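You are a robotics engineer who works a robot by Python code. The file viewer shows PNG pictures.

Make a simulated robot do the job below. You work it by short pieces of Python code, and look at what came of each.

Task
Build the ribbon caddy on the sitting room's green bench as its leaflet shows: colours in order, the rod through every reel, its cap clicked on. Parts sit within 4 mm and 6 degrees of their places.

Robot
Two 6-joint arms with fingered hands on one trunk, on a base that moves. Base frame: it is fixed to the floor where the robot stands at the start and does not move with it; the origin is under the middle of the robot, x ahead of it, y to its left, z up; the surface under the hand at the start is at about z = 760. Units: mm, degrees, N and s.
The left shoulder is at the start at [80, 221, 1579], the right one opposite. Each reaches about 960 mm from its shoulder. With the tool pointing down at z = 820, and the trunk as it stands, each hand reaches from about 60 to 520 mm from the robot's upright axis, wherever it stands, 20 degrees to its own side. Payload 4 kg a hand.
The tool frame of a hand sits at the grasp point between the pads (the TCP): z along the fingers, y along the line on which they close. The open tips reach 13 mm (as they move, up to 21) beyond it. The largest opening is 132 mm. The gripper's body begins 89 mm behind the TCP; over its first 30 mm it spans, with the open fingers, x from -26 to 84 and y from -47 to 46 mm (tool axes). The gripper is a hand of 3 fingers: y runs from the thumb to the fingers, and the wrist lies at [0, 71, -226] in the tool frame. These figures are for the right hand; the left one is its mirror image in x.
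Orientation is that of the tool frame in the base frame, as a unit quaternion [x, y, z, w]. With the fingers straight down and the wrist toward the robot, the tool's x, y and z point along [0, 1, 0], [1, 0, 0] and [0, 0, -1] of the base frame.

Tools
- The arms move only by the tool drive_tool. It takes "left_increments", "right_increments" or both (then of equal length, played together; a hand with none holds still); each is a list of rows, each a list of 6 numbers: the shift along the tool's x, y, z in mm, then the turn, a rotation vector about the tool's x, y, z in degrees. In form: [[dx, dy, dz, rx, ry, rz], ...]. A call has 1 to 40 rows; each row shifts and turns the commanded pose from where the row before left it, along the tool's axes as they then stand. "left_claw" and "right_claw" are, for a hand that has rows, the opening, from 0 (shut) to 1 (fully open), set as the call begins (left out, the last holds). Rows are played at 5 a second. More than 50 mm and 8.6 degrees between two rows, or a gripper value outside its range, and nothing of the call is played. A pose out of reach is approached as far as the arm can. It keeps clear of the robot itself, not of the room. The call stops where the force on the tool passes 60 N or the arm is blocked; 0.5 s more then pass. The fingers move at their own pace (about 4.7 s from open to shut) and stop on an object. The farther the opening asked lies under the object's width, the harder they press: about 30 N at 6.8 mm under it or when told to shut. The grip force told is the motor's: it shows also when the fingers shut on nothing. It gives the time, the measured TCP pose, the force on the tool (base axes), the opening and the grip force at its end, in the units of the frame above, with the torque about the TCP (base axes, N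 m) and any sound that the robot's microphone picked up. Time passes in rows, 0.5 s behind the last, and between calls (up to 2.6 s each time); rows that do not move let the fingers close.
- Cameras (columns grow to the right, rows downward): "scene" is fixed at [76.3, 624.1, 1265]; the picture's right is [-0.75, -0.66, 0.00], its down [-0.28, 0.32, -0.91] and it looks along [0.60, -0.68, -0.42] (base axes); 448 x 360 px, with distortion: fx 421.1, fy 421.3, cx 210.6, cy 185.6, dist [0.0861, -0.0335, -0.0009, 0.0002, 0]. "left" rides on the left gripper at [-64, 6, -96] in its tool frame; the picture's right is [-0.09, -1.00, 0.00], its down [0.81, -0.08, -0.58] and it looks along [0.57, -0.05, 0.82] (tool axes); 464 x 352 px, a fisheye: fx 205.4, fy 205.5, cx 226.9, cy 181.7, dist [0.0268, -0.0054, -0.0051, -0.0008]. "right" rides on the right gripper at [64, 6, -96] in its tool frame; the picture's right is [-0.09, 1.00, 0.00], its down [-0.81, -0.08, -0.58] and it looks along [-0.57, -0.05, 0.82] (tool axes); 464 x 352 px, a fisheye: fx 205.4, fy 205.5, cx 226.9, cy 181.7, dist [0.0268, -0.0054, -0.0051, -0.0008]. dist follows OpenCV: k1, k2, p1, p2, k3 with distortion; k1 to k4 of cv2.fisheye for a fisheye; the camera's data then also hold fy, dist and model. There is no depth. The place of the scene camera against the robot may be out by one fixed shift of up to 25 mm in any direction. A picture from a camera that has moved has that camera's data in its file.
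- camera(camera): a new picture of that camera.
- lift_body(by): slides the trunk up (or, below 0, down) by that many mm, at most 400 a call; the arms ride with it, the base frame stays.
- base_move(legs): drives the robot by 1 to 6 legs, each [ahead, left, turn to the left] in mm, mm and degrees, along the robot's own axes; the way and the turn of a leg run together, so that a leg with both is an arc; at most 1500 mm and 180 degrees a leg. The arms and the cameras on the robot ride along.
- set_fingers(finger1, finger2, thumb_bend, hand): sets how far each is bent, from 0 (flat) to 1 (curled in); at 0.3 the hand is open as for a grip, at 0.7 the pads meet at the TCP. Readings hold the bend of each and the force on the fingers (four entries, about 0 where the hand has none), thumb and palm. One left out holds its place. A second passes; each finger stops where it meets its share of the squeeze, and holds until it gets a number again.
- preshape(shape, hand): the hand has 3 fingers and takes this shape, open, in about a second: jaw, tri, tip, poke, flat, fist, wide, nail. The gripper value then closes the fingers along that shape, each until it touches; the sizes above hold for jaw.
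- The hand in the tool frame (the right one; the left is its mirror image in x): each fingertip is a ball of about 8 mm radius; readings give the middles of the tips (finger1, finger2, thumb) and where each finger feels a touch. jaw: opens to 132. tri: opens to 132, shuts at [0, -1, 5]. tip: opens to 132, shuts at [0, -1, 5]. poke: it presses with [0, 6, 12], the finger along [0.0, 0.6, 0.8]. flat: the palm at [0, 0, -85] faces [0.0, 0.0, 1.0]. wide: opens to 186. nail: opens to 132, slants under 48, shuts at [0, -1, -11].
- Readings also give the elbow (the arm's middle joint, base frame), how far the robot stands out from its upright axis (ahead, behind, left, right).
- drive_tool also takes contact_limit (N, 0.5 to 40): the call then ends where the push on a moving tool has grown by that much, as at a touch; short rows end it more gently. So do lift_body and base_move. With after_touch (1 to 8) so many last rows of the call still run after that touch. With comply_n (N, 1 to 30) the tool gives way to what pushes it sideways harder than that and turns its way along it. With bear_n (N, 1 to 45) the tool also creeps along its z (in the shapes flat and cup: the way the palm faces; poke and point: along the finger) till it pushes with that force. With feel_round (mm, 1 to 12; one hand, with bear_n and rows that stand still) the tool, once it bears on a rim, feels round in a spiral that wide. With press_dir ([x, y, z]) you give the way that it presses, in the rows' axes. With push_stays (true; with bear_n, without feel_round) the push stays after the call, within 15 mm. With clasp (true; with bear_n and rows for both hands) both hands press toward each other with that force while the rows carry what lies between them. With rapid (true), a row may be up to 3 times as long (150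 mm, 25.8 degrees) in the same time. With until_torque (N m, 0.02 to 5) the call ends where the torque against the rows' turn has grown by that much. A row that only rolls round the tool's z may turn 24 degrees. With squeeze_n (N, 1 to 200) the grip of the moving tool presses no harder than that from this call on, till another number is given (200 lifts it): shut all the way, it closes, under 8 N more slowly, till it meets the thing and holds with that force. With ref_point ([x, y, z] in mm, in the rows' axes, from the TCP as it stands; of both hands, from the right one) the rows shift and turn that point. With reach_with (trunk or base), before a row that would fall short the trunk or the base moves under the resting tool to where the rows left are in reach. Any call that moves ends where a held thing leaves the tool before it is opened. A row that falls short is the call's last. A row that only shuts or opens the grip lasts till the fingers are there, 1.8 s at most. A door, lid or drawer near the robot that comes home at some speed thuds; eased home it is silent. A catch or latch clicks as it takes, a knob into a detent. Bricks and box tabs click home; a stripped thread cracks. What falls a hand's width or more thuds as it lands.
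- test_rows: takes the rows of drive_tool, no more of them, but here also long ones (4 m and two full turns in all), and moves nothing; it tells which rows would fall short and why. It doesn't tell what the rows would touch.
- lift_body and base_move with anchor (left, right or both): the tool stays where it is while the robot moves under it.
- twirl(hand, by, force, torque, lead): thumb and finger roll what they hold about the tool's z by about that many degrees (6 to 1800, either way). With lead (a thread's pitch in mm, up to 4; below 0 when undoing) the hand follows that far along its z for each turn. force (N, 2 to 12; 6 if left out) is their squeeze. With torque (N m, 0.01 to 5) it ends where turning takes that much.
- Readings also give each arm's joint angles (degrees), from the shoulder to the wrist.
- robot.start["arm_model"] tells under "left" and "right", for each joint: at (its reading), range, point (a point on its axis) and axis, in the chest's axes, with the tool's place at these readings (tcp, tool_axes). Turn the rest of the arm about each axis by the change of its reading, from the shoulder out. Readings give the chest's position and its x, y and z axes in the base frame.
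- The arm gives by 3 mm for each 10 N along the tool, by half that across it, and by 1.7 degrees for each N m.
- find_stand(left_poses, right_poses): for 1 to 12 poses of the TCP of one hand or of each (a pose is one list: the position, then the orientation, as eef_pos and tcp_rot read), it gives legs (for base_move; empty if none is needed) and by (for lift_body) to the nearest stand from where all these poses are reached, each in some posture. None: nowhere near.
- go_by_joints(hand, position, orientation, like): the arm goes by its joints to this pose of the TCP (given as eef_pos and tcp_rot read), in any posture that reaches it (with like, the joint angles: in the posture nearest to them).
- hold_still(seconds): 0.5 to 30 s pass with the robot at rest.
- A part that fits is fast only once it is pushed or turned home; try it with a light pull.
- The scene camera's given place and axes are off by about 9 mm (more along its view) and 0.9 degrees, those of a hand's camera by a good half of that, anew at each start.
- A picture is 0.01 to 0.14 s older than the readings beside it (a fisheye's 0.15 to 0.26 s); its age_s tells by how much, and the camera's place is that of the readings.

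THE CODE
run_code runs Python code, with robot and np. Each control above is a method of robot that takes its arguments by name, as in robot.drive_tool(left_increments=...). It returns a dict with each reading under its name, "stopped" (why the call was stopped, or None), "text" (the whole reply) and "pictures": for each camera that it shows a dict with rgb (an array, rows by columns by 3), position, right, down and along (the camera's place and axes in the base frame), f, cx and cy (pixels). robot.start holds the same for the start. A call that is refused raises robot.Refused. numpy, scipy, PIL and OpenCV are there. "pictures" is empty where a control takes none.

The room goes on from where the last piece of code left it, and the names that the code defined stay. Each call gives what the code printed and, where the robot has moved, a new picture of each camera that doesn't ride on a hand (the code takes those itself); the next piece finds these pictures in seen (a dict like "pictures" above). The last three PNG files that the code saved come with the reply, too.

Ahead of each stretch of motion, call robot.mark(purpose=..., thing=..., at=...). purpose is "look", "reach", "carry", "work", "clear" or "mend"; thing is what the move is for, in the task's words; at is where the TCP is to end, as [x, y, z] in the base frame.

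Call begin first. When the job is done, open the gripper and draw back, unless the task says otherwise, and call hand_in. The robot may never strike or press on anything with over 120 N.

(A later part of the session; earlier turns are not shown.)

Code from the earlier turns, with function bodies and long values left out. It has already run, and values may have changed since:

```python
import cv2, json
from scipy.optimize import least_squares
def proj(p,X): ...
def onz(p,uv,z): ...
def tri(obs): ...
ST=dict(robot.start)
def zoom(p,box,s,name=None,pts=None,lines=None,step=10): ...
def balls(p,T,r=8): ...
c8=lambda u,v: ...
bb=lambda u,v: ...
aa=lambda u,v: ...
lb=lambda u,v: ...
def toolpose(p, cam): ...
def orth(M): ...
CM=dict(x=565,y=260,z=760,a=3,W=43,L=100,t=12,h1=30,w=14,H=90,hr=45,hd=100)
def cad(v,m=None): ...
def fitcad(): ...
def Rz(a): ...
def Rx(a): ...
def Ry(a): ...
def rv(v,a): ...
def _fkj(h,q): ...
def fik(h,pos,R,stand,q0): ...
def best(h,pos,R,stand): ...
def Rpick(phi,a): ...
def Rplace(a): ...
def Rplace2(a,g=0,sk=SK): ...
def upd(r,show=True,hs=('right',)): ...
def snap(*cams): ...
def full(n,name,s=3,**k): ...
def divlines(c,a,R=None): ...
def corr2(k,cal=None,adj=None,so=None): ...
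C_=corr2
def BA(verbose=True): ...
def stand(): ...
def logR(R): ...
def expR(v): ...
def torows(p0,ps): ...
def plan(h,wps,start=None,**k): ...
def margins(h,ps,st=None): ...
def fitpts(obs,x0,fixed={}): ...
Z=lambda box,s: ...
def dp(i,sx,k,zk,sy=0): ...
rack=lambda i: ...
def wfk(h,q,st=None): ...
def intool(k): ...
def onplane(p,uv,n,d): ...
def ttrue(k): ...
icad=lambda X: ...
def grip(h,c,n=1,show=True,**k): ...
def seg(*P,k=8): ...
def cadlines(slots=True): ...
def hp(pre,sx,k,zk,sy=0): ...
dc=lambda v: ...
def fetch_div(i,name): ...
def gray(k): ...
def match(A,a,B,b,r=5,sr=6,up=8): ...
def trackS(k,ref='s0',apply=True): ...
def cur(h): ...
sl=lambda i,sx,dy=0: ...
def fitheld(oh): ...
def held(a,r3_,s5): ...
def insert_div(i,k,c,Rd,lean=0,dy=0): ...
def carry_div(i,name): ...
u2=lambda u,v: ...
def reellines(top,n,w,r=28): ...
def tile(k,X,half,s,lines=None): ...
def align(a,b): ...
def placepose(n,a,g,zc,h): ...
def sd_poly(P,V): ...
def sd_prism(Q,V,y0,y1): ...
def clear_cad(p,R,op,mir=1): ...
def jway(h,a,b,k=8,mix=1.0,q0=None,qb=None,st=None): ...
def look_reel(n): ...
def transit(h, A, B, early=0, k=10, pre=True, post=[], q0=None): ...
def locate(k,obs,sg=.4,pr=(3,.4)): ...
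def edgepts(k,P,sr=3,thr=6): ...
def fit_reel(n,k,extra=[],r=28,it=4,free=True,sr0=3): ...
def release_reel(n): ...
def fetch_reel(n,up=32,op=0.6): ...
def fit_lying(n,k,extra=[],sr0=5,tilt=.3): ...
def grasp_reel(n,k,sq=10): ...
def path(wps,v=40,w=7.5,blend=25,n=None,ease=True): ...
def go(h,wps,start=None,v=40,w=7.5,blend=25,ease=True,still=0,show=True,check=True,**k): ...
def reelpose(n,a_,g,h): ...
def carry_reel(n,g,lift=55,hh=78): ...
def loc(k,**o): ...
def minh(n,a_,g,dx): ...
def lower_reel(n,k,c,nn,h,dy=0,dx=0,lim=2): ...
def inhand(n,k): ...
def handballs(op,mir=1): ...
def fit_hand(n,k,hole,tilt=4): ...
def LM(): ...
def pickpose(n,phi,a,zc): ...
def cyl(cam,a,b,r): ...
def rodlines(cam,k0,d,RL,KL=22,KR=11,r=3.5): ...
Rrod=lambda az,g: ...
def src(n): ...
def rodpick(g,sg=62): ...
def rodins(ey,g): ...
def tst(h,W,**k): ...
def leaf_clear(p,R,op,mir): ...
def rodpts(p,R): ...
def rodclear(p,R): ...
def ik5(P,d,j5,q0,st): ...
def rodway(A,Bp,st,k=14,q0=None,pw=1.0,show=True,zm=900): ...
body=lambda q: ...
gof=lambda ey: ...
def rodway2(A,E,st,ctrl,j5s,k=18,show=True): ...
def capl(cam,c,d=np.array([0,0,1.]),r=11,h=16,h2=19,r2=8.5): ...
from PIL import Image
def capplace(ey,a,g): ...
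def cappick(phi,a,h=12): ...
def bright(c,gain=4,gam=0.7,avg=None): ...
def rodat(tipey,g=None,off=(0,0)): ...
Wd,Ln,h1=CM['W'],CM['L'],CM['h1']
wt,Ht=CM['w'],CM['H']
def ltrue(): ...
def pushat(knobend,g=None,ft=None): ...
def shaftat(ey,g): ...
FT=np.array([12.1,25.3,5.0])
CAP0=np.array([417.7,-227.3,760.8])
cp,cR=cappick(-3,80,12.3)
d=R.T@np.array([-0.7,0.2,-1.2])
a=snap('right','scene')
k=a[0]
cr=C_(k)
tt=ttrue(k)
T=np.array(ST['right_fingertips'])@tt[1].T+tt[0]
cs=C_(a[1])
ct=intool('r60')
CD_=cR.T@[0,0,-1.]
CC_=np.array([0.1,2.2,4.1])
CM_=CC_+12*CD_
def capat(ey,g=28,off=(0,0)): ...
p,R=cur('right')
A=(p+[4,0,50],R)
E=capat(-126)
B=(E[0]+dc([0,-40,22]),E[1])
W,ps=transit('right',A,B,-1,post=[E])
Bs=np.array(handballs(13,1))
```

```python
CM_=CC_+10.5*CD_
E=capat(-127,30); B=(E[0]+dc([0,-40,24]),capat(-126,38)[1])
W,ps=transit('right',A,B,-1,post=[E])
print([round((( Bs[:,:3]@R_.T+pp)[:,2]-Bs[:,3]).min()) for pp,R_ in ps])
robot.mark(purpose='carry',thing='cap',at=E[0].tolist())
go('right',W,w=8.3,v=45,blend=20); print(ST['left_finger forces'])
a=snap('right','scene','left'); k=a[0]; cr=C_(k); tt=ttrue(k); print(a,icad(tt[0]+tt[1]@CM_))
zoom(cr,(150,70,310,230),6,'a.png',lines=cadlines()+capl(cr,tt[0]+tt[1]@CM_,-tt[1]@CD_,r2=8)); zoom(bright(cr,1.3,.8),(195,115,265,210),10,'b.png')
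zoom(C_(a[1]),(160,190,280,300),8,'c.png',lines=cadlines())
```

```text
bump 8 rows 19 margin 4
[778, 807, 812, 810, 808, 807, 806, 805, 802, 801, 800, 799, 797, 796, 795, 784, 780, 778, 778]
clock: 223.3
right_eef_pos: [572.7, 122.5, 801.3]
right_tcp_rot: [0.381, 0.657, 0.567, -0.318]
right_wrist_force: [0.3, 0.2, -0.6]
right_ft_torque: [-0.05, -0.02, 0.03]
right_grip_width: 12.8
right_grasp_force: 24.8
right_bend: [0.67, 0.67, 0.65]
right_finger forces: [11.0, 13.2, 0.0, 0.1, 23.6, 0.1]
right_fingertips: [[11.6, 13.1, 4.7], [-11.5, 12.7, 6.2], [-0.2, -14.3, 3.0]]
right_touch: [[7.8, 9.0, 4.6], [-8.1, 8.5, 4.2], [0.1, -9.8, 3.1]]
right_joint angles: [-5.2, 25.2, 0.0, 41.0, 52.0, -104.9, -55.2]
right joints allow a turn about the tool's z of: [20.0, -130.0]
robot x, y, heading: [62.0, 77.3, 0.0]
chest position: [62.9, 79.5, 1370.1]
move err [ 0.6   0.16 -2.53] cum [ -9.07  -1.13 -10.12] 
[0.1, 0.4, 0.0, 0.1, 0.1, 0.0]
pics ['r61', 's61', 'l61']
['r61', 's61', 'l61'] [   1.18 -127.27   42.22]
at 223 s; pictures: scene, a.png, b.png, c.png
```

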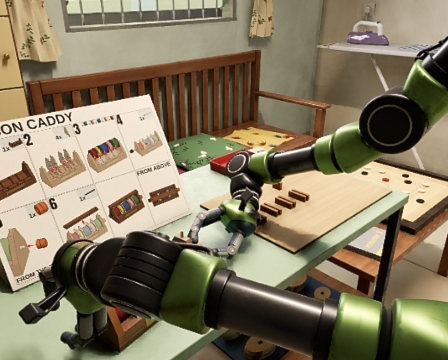

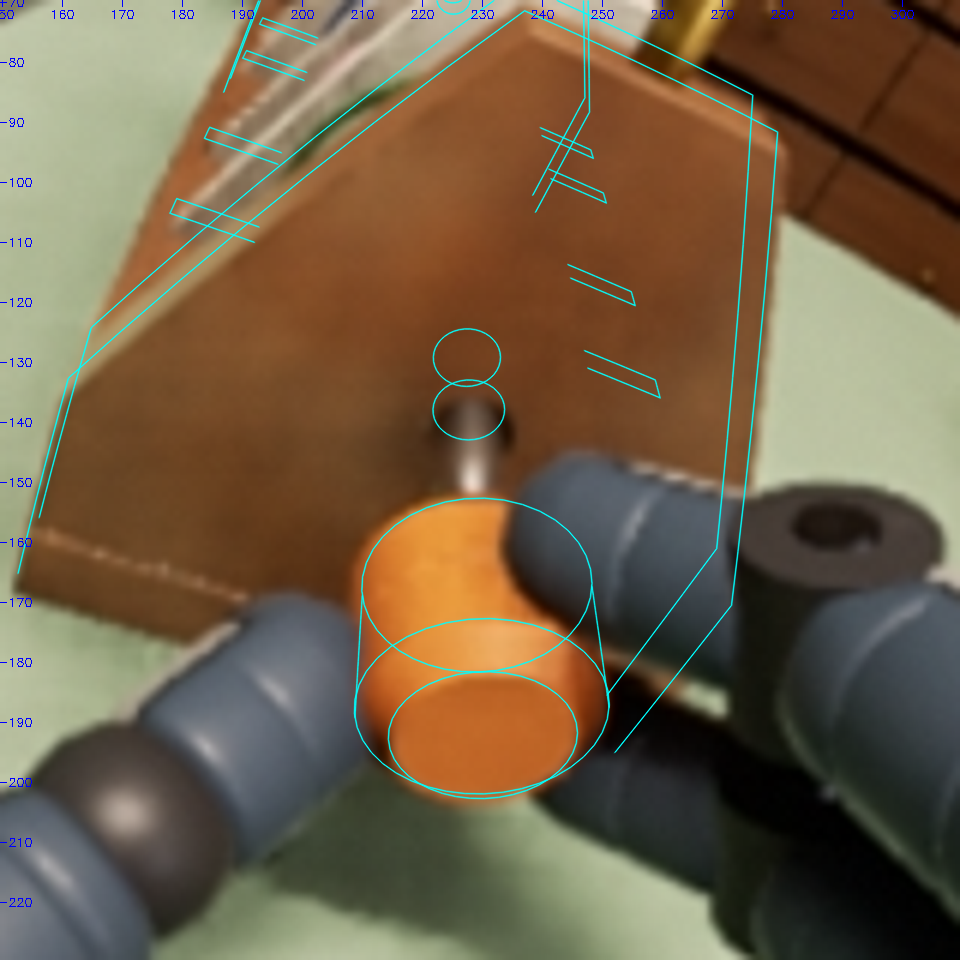

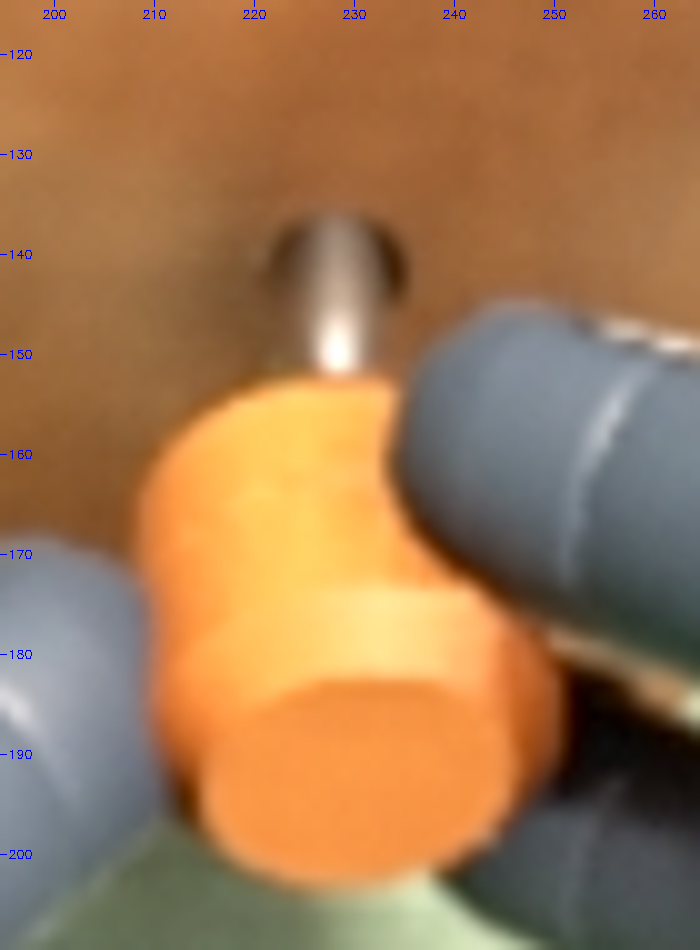

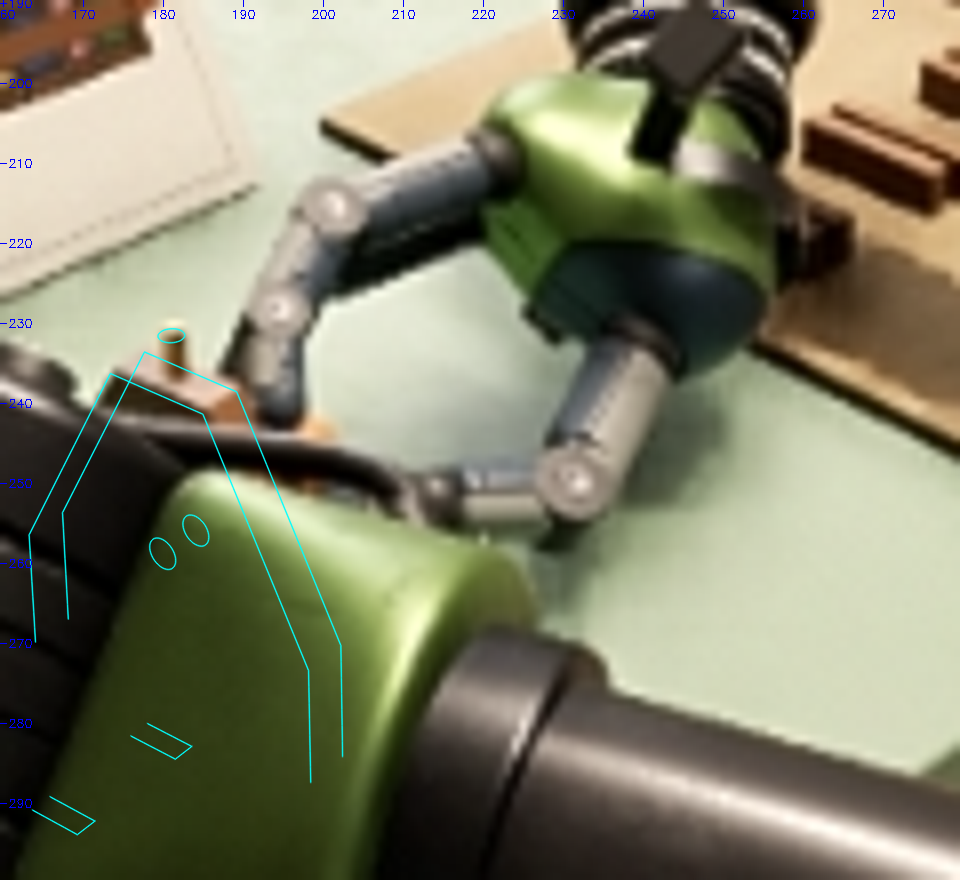

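```python
cb=bright(cr,1.3,.8,'right'); ims=[]
G0=[(237.8,74.8),(281,95.3),(161,135),(152,167.7),(228.7,141.5),(264.5,184)]
for u in G0:
    x0,y0=int(u[0])-10,int(u[1])-10; zoom(cb,(x0,y0,x0+21,y0+21),17,'t.png',step=5); im=np.array(Image.open('t.png').convert('RGB')).copy()
    cv2.circle(im,(int((u[0]-x0+.5)*17),int((u[1]-y0+.5)*17)),3,(0,255,255),1); ims.append(im)
Image.fromarray(np.vstack([np.hstack(ims[:3]),np.hstack(ims[3:])])).save('t.png')
```

```text
at 223 s; pictures: t.png
```

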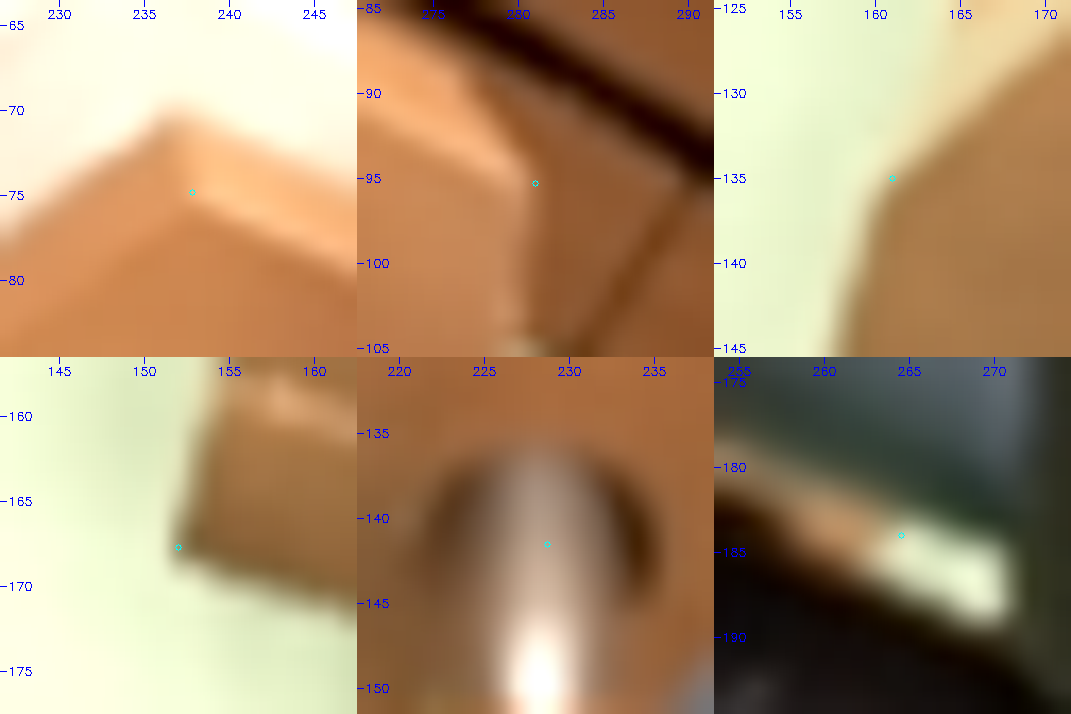

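```python
CM['y']-=0.9; CM['x']-=0.3
ob_=[((237.4,75.8),cad([-wt,-Ln,Ht])),((281,95.8),cad([wt,-Ln,Ht])),((160.3,136.2),cad([-Wd,-Ln,h1])),((151.2,168.7),cad([-Wd,-Ln,0])),((228.6,141.7),cad([0,-Ln,CM['hr']]))]
locate(k,ob_)
cr=C_(k); tt=ttrue(k); print('mouth',icad(tt[0]+tt[1]@CM_),'dir',Rz(-CM['a'])@tt[1]@CD_)
# fit cap in tool frame from its outline
ct=intool(k); im=cb['rgb'].astype(float)
pts_mouth=[(228,152.2),(220,154.2),(213.5,158.2),(209,164.5)]
pts_top=[(231,182.5),(240,184.7),(245.8,191.5),(222,184.8),(216.5,189),(214.6,194),(243,197.5)]
pts_sh=[(232,173),(251,186),(221,174.8),(229,203.4)]
def dist(c,P,pts):
    U=np.array([np.ravel(proj(c,X)) for X in P]); cen=U.mean(0); o=[]
    for u in pts:
        u=np.array(u); d=np.linalg.norm(U-u,axis=1); i=d.argmin(); t=U[(i+1)%len(U)]-U[i-1]; n=np.array([t[1],-t[0]]); n/=np.linalg.norm(n); n*=np.sign(n@(U[i]-cen)); o.append(n@(u-U[i]))
    return o
def ring(c,d,r,n=120):
    a=np.cross(d,[0,1,0.1]); a/=np.linalg.norm(a); b=np.cross(d,a); t=np.linspace(0,2*np.pi,n,endpoint=False)[:,None]; return c+r*(np.cos(t)*a+np.sin(t)*b)
def fcap(x):
    d=CD_+[x[3],x[4],0]; d/=np.linalg.norm(d); cc=CC_+[x[0],x[1],0]; m=cc+(10.5+x[2])*d
    return np.r_[np.array(dist(ct,ring(m,d,11),pts_mouth)+dist(ct,ring(m-(16+x[6])*d,d,11),pts_sh)+dist(ct,ring(m-(19+x[7])*d,d,8+x[5]),pts_top))/.4,x[0]/.6,x[1]/.6,x[2]/1.2,x[3]/.04,x[4]/.04,x[5]/.5,x[6]/.7,x[7]/.7]
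s=least_squares(fcap,np.zeros(8),diff_step=None,x_scale=[1,1,1,.05,.05,1,1,1]); print(s.x.round(3),s.fun.round(1))
```

```text
adj [-0.64 -2.82  0.66 -0.06  0.13 -0.31] res [ 0.5 -0.8 -0.4 -0.1 -0.   0.1  0.6  0.  -0.7  0.5]
mouth [   0.6  -124.     43.36] dir [-0.  1. -0.]
[ 0.38 -0.26 -0.54 -0.01 -0.04 -0.28  0.57  0.59] [ 1.  -0.1 -0.3  0.3  0.4 -0.2  0.2  0.9  0.1 -0.4  0.9 -0.6 -0.2  0.5 -0.8  0.6 -0.4 -0.4 -0.3 -0.9 -0.6  0.8  0.8]
at 223 s; pictures: none, as the robot has not moved
```

```python
x=s.x; CD_=CD_+[x[3],x[4]*.8,0]; CD_/=np.linalg.norm(CD_); CC_=CC_+[x[0],x[1],0]; CM_=CC_+(10.5+x[2])*CD_
c0=cur('right'); OFFR=(c0[1].T@(tt[0]-c0[0]),c0[1].T@tt[1])
def rtrue():
    p,R=cur('right'); return p+R@OFFR[0],R@OFFR[1]
def rep():
    t_=rtrue(); l_=ltrue(); print('mouth',icad(t_[0]+t_[1]@CM_),'Lfinger',icad(l_[0]+l_[1]@FT),'FR',ST['right_wrist_force'],'FL',ST['left_wrist_force'],ST['left_finger forces'],ST['right_finger forces'])
rep()
robot.mark(purpose='work',thing='cap',at=capat(-100,30)[0].tolist())
r=go('right',[capat(-117,30,(0,-.4)),capat(-100.5,30,(0,-.4))],start=tt,v=2.5,w=2,blend=1,contact_limit=4,show=False); print(r['text'][-400:]); rep()
a=snap('right','scene','left'); k=a[0]; cr=C_(k); print(a)
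zoom(bright(cr,1.3,.8),(130,70,310,230),6,'a.png'); zoom(bright(C_(a[2]),2,0.7),(130,140,270,290),6,'b.png')
```

```text
mouth [  -0.03 -124.48   43.31] Lfinger [ -0.29 130.38  44.72] FR [0.3, 0.2, -0.6] FL [-0.8, 0.4, -0.2] [0.1, 0.4, 0.0, 0.1, 0.1, 0.0] [11.0, 13.2, 0.0, 0.1, 23.6, 0.1]
move err [ 0.24 -3.58  0.93] cum [0. 0. 0.] STOP
el left (down, up): [-623.0, 217.0]
robot x, y, heading: [62.0, 77.3, 0.0]
stands out: [627.0, 290.0, 408.0, 300.0]
chest position: [62.7, 79.7, 1370.1]
chest axes: [[1.0, 0.0015, -0.0019], [-0.0015, 1.0, -0.0004], [0.0019, 0.0004, 1.0]]
stopped in row 12 (right hand): the force on the tool changed by as much as was asked; the commanded pose now lies on the row's line, as far along as the tool got
mouth [   0.06 -104.13   44.79] Lfinger [ -0.18 130.63  44.7 ] FR [-0.1, -2.0, 0.5] FL [0.2, 1.0, -0.3] [0.0, 1.1, 0.0, 0.0, 0.0, 0.1] [11.7, 13.5, 0.0, 0.1, 23.7, 0.1]
pics ['r62', 's62', 'l62']
['r62', 's62', 'l62']
at 226 s; pictures: scene, a.png, b.png
```

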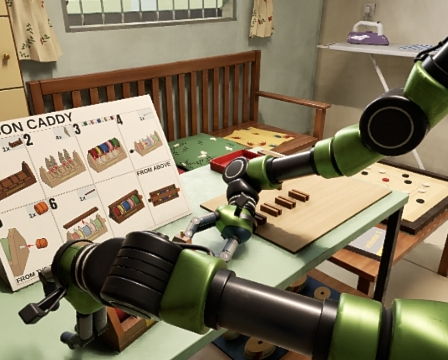

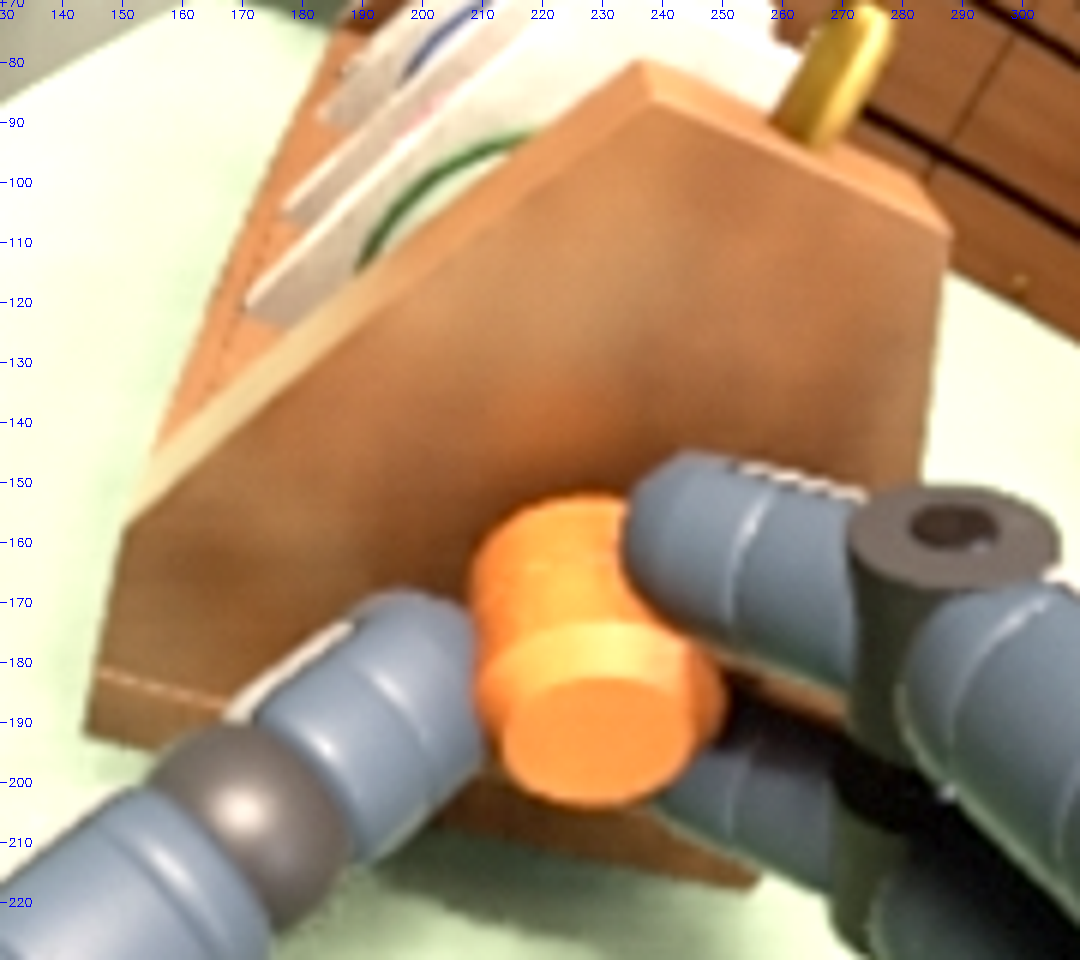

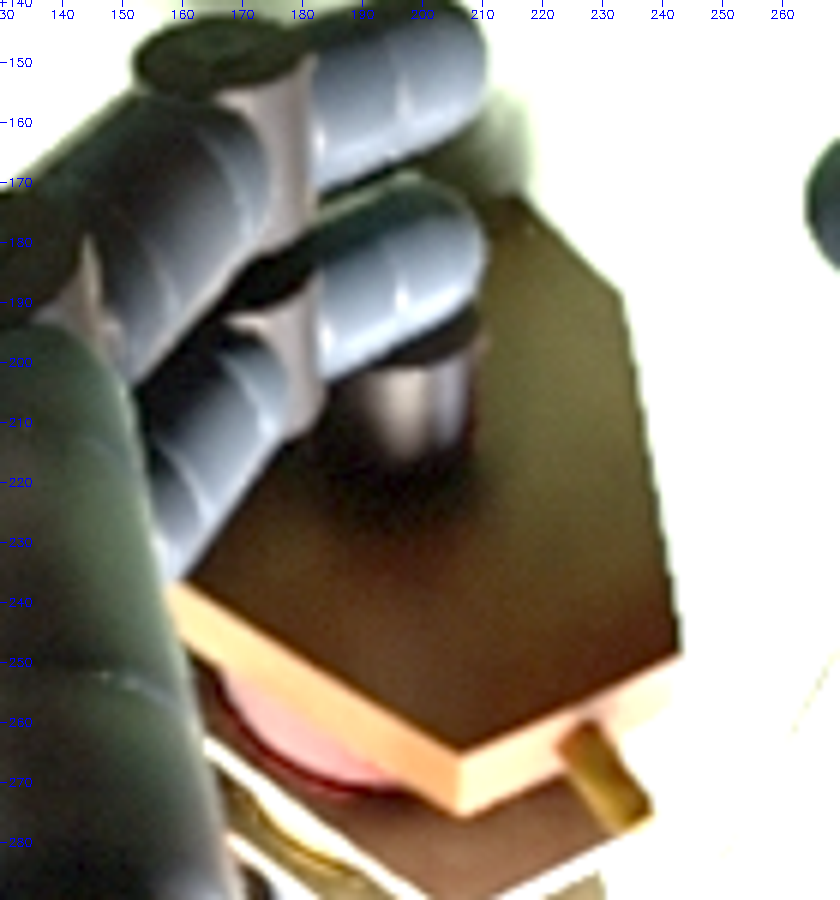

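```python
def snd(r): return [l for l in r['text'].split('\n') if any(w in l.lower() for w in ('sound','click','heard','stopped','thud','crept','push','felt'))]
r=upd(robot.drive_tool(right_increments=[[0]*6]*6,bear_n=16,press_dir=CD_.tolist()),False); print(snd(r),ST['right_mean force'],ST['left_mean force']); rep()
a=snap('right','scene','left'); k=a[0]; cr=C_(k); print(a)
zoom(bright(cr,1.3,.8),(130,70,310,230),6,'a.png'); zoom(bright(C_(a[2]),2,0.7),(130,140,270,290),6,'b.png')
```

```text
['heard: snap'] [1.14, -9.89, 1.38] [-0.58, 7.65, 0.06]
mouth [  0.15 -99.09  44.99] Lfinger [ -0.19 132.3   45.25] FR [1.1, -12.9, 4.4] FL [-0.3, 9.8, 0.3] [0.0, 9.6, 0.0, 0.0, 0.0, 0.1] [17.8, 14.4, 0.0, 0.1, 25.9, 0.1]
pics ['r63', 's63', 'l63']
['r63', 's63', 'l63']
at 228 s; pictures: scene, a.png, b.png
```

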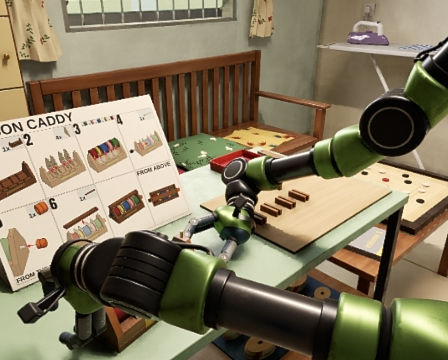

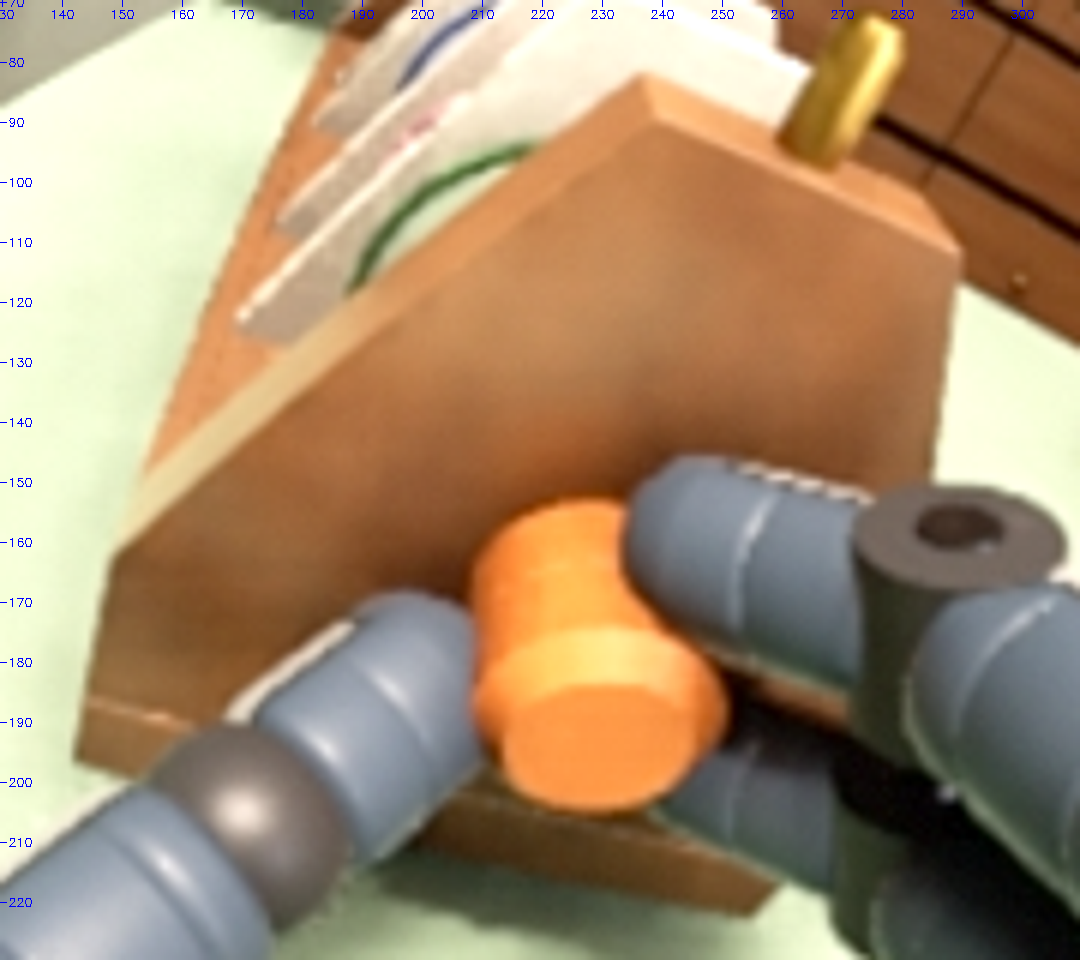

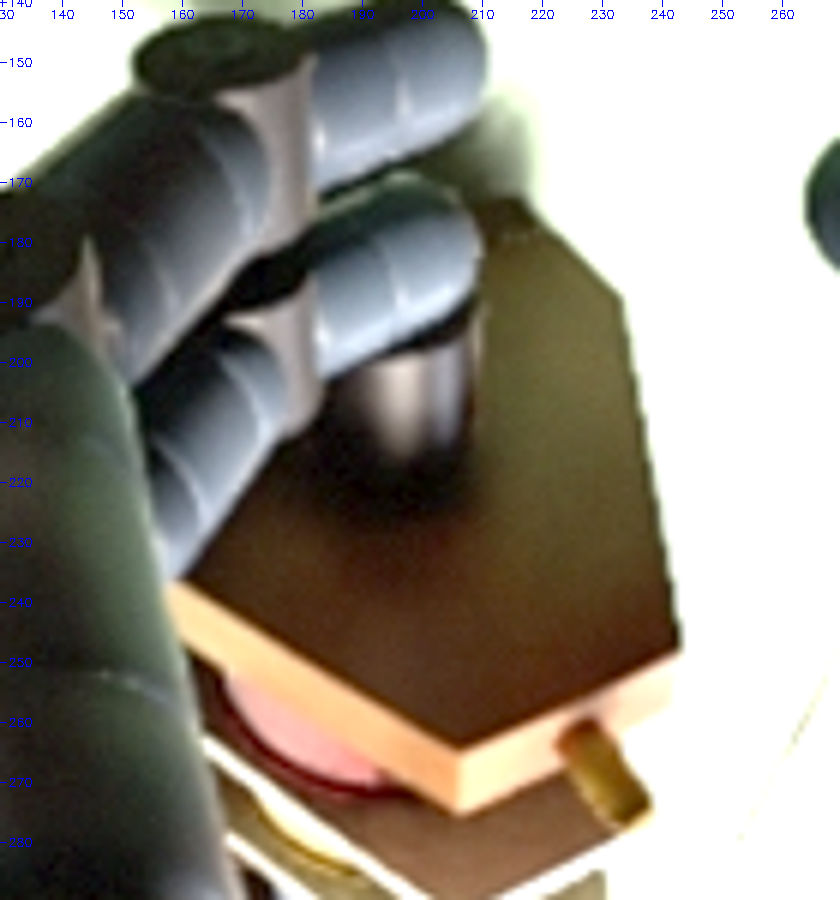

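```python
p,R=cur('right'); d=R.T@dc([0,-1,0])
robot.mark(purpose='work',thing='cap',at=(p+dc([0,-8,0])).tolist())
r=upd(robot.drive_tool(right_increments=[list(2.0*d)+[0,0,0]]*5),False); print(snd(r)); rep()
a=snap('right','scene','left'); k=a[0]; cr=C_(k); print(a)
zoom(bright(cr,1.3,.8),(130,70,310,230),6,'a.png'); zoom(bright(C_(a[2]),2,0.7),(130,140,270,290),6,'b.png')
```

```text
[]
mouth [  -0.23 -102.06   44.79] Lfinger [ -1.13 130.98  44.75] FR [-0.2, 3.5, 2.1] FL [-0.3, 0.4, -0.2] [0.1, 1.5, 0.0, 0.1, 0.1, 0.1] [12.4, 14.4, 0.1, 0.1, 23.8, 0.1]
pics ['r64', 's64', 'l64']
['r64', 's64', 'l64']
at 229 s; pictures: scene, a.png, b.png
```

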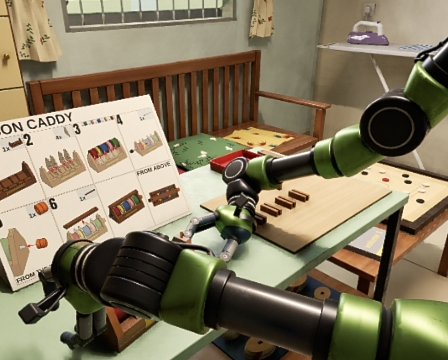

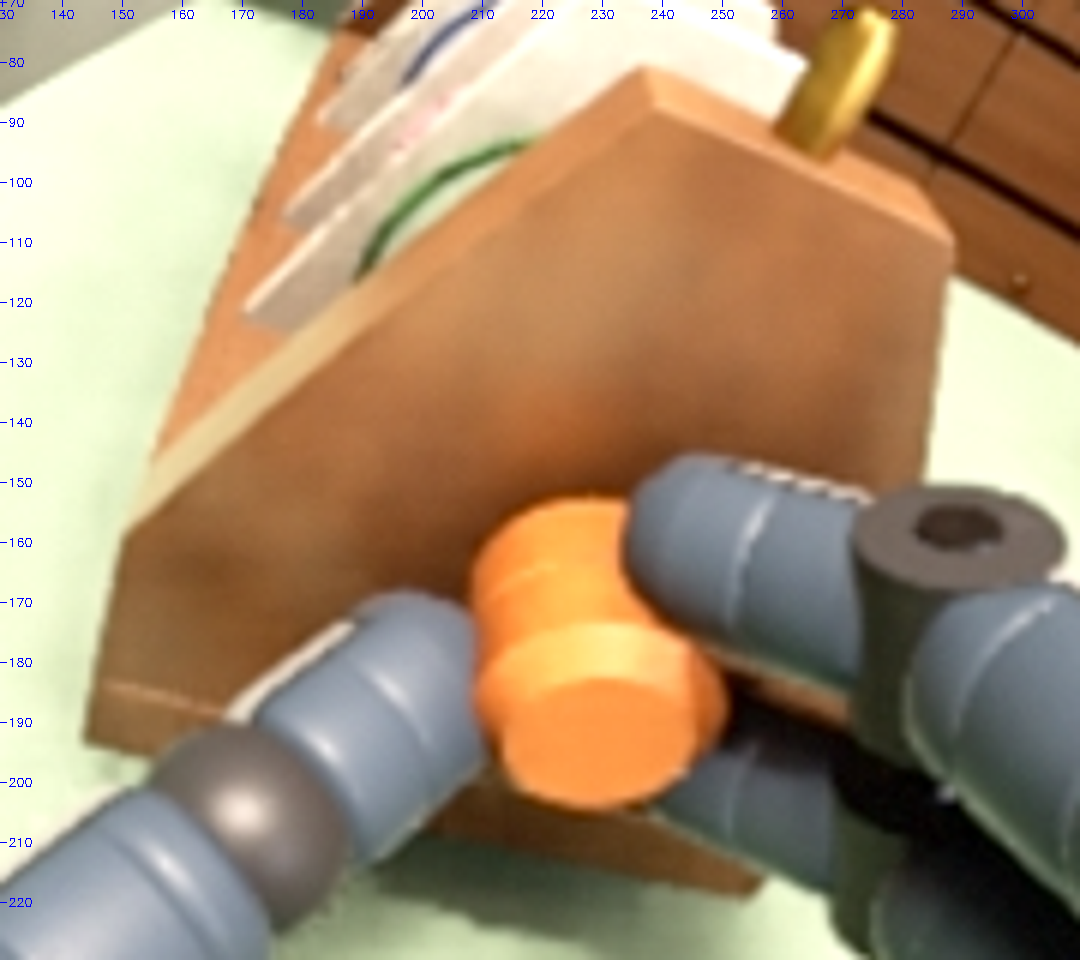

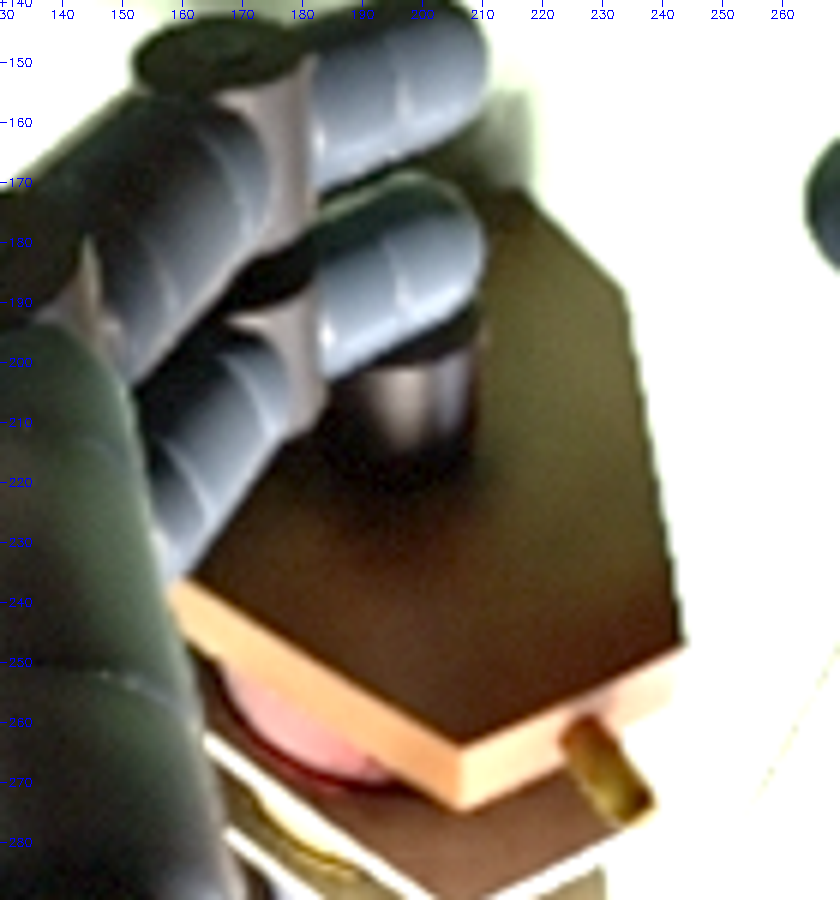

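```python
ims=[]
for k_,box in (('r49',(185,200,255,270)),('r51',(180,230,250,300))):
    zoom(C_(k_),box,8,'t.png'); ims.append(np.array(Image.open('t.png').convert('RGB')))
Image.fromarray(np.hstack(ims)).save('a.png'); ims=[]
for k_,box in (('l50',(198,232,308,277)),('l51',(205,265,315,310)),('l52',(212,272,322,317))):
    zoom(bright(C_(k_),1.2,.8),box,9,'t.png'); ims.append(np.array(Image.open('t.png').convert('RGB')))
Image.fromarray(np.vstack(ims)).save('b.png')
zoom(C_('s54'),(240,135,320,180),14,'c.png')
```

```text
at 229 s; pictures: t.png, b.png, c.png
```

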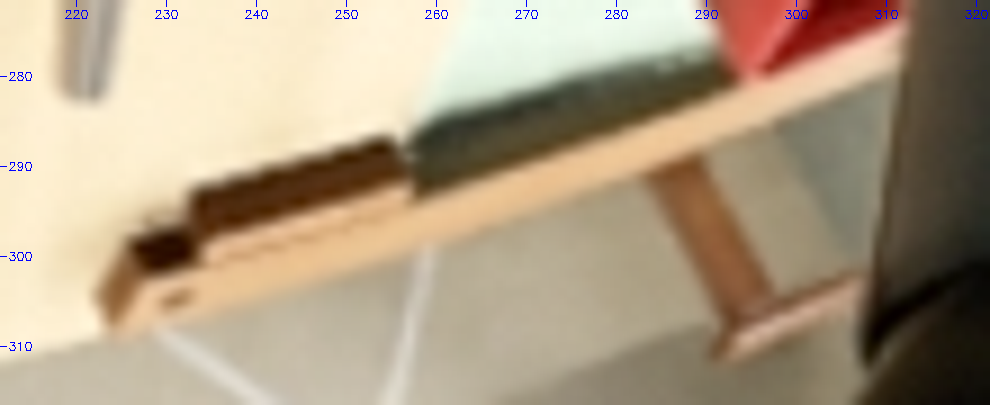

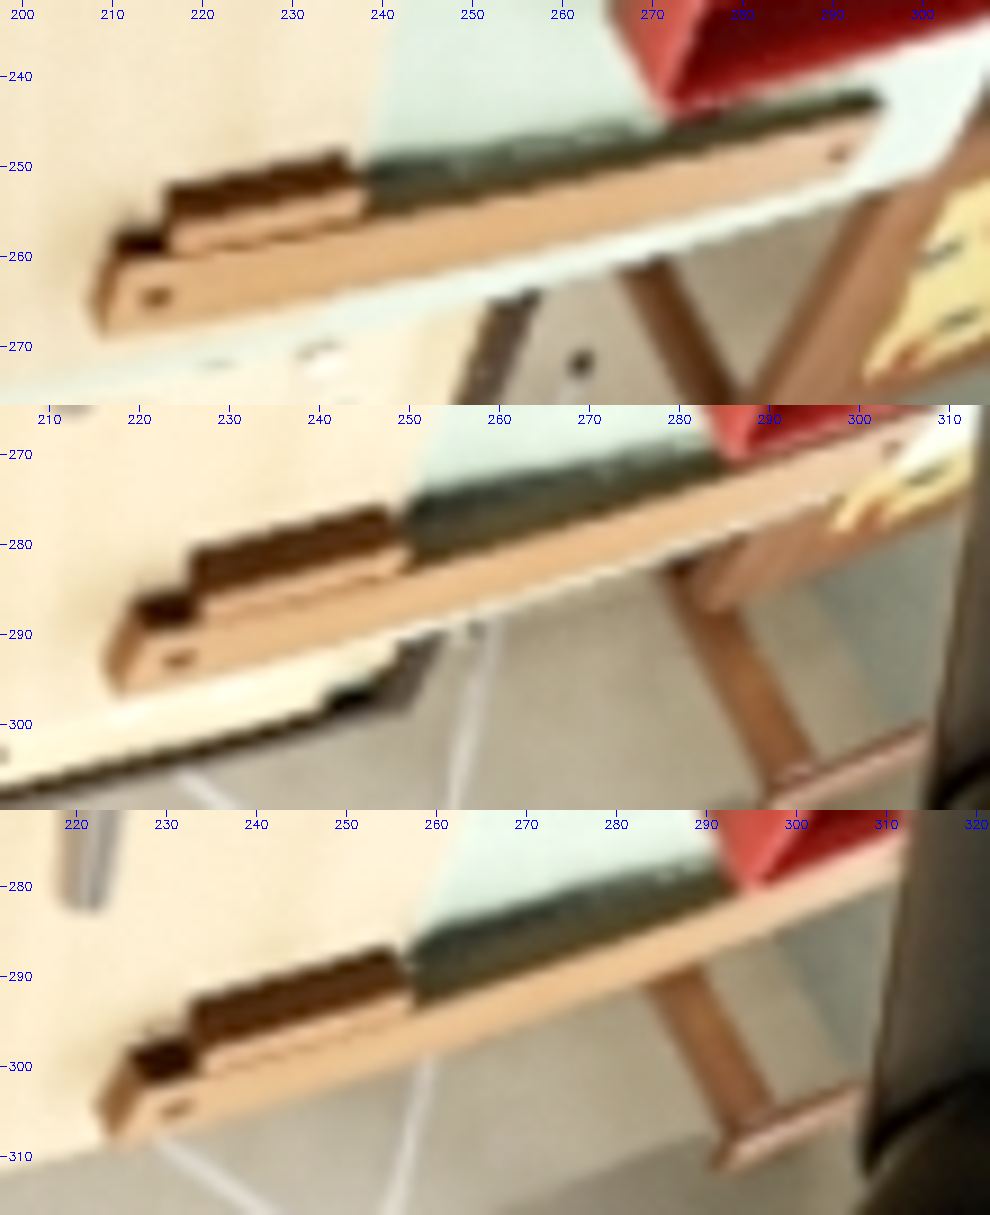

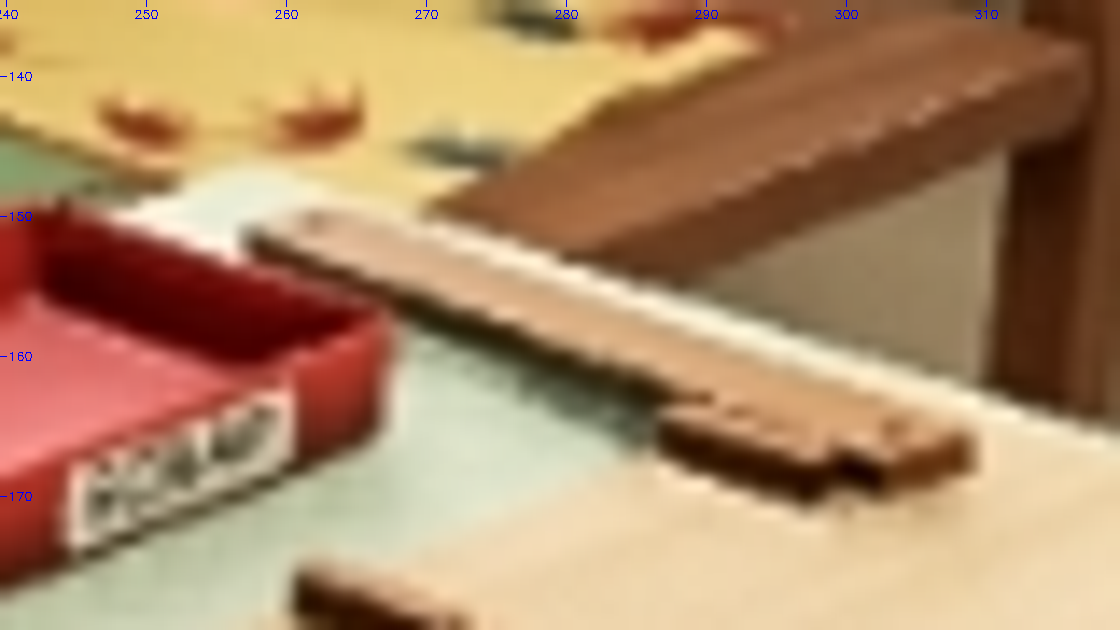

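View /tmp/a.png

```text
The path /tmp/a.png does not exist. Please provide a valid path.
```

```python
import os; print(os.getcwd())
im=Image.open('a.png'); im.save('a2.png')
zoom(C_('s54'),(40,170,200,265),7,'c.png')
```

```text
/workdir/runs/start0
at 229 s; pictures: a2.png, c.png
```

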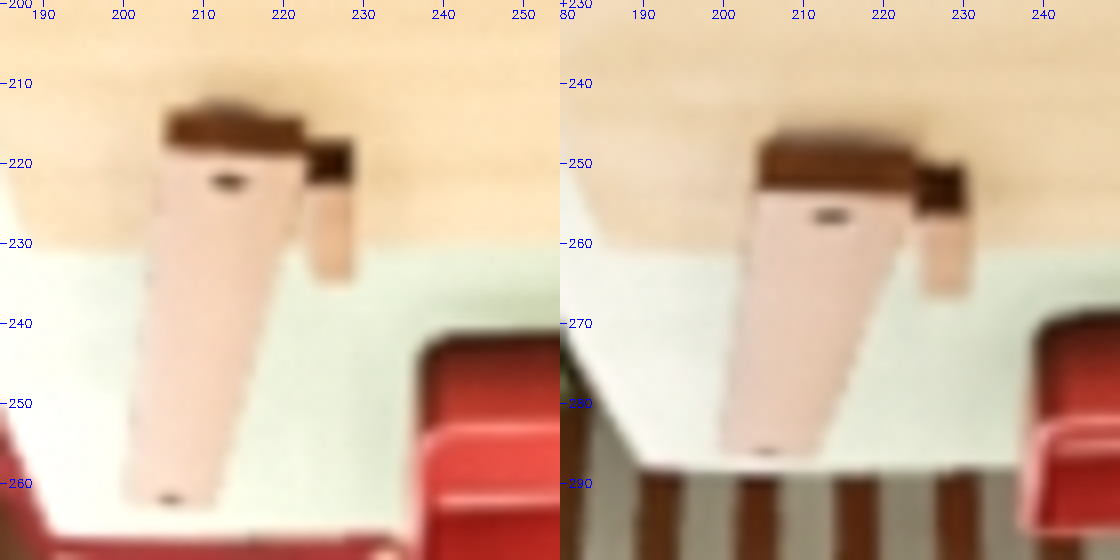

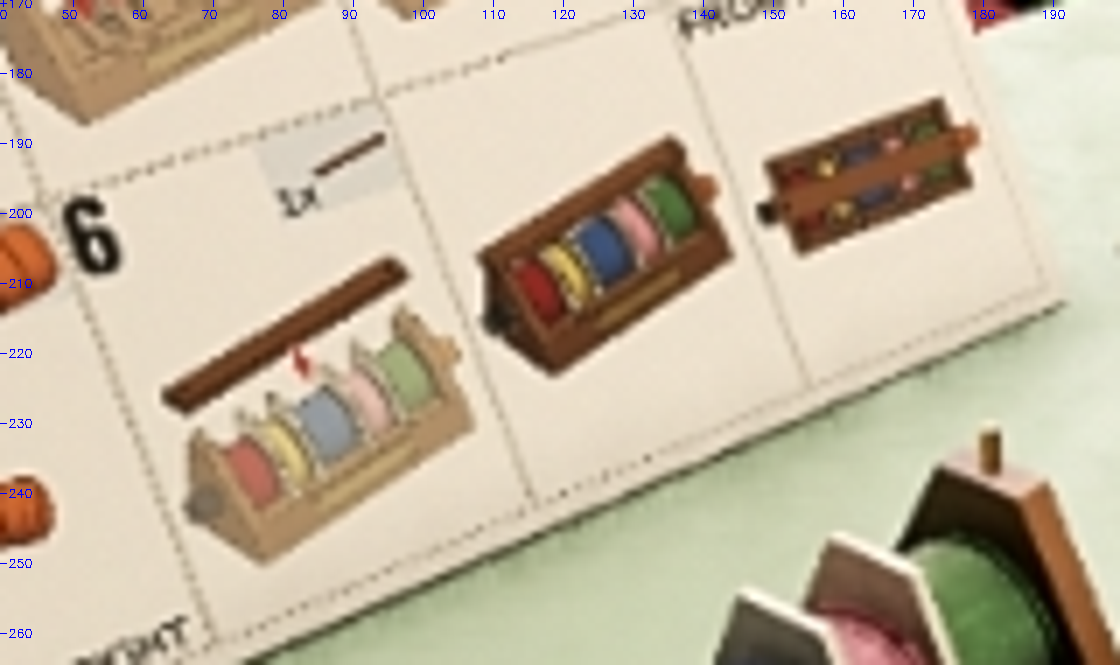

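```python
# handle frame: u along (near->far), v to the left, w up; origin at the middle of the top
def hR(x): return Rz(x[3])@Ry(x[4])@Rx(x[5])
def hp(x,n):
    Lh,Wh,Th,Hh=x[6:10]
    v={'hn':[-Hh,0,0],'hf':[Hh,0,0],'nl':[-Lh,Wh,0],'nr':[-Lh,-Wh,0],'fl':[Lh,Wh,0],'fr':[Lh,-Wh,0],'nlb':[-Lh,Wh,-Th],'nrb':[-Lh,-Wh,-Th],'flb':[Lh,Wh,-Th],'frb':[Lh,-Wh,-Th]}[n]
    return x[:3]+hR(x)@v
HO={'r49':dict(hn=(213.1,222.3),hf=(205.9,262),nl=(222.6,219.1),nr=(204.9,218.4),fl=(211.5,263.2),fr=(200.2,262.6),nlb=(222.4,214.3),nrb=(205.4,213.4)),
'r51':dict(hn=(213.4,256.6),hf=(205.4,286.1),nl=(223.8,254.1),nr=(203.9,253.4),nlb=(223.8,247.7),nrb=(204.5,247),fl=(211.5,286.8),fr=(199.5,286.4)),
'l50':dict(hn=(214.7,264.6),hf=(290.7,248.6),nl=(210.3,260.8),nr=(208.8,269.5),fl=(295.8,243.8),nlb=(209.6,257.6)),
'l51':dict(hn=(224.4,293),hf=(303.6,269.5),nl=(219.8,290),nr=(217.8,297.2),nlb=(218.6,286)),
's54':dict(hn=(303.4,165.3),hf=(261.8,150.4),nl=(302.4,167.4),nr=(309.2,165),nlb=(302.3,170.2),fl=(256.8,150.7))}
cams={k_:C_(k_) for k_ in HO}
def fh(x): return np.r_[np.concatenate([np.ravel(proj(cams[k_],hp(x,n)+x[10+3*i:13+3*i]))-uv for i,k_ in enumerate(HO) for n,uv in HO[k_].items()])/.4,x[10:]/1.5,(x[9]-93.5)/.3]
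s=least_squares(fh,np.r_[753,-447,775,-14,3,0,100,14,10,93.5,np.zeros(15)]); HX=s.x[:10].copy(); print(s.x.round(1),np.abs(s.fun).max())
for n in ('hn','hf','nl','nr','nlb','flb','fr'): print(n,hp(HX,n))
print('block',[tri([(cams['l50'],a_),(cams['r49'],b_)]) for a_,b_ in (((216.6,256.5),(228.8,222.6)),((238,252),(228.8,235)))])
print('tray',onz(cams['s54'],(266.5,165.3),760.8),tri([(cams['l50'],(271.5,244.8)),(cams['s54'],(267.3,156.3))]), onz(cams['r49'],(236.5,244),760.8), onz(cams['r49'],(237.5,270.5),789),onz(cams['s54'],(244,148.7),789))
print('edge',onz(cams['r49'],(191,266.5),760.8),onz(cams['r49'],(185.5,253),760.8),onz(cams['r49'],(170,190),760.8))
```

```text
[ 757.4 -446.   772.9  -14.1    3.    -1.8  103.8   13.7    9.2   93.6    0.1   -1.1    0.7   -0.1    0.1   -0.2    0.3    0.7   -0.8   -1.     0.2
   -0.2    0.7    0.2    0.4] 1.8962006121376618
hn [ 666.78 -423.29  777.81]
hf [ 848.12 -468.74  767.91]
nl [ 660.15 -407.56  777.92]
nr [ 653.56 -434.05  778.78]
nlb [ 659.61 -407.73  768.75]
flb [ 860.79 -458.14  757.77]
fr [ 854.74 -484.47  767.8 ]
block [(array([ 672.52, -399.44,  776.05]), [1.3, 1.3]), (array([ 713.34, -403.27,  775.69]), [1.1, 1.1])]
tray [ 772.63 -387.4   760.8 ] (array([ 768.  , -380.78,  793.71]), [0.7, 0.7]) [ 780.35 -393.27  760.8 ] [ 863.56 -397.04  789.  ] [ 868.48 -396.65  789.  ]
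edge [ 896.79 -519.29  760.8 ] [ 813.34 -511.49  760.8 ] [ 603.49 -480.26  760.8 ]
at 229 s; pictures: none, as the robot has not moved
```

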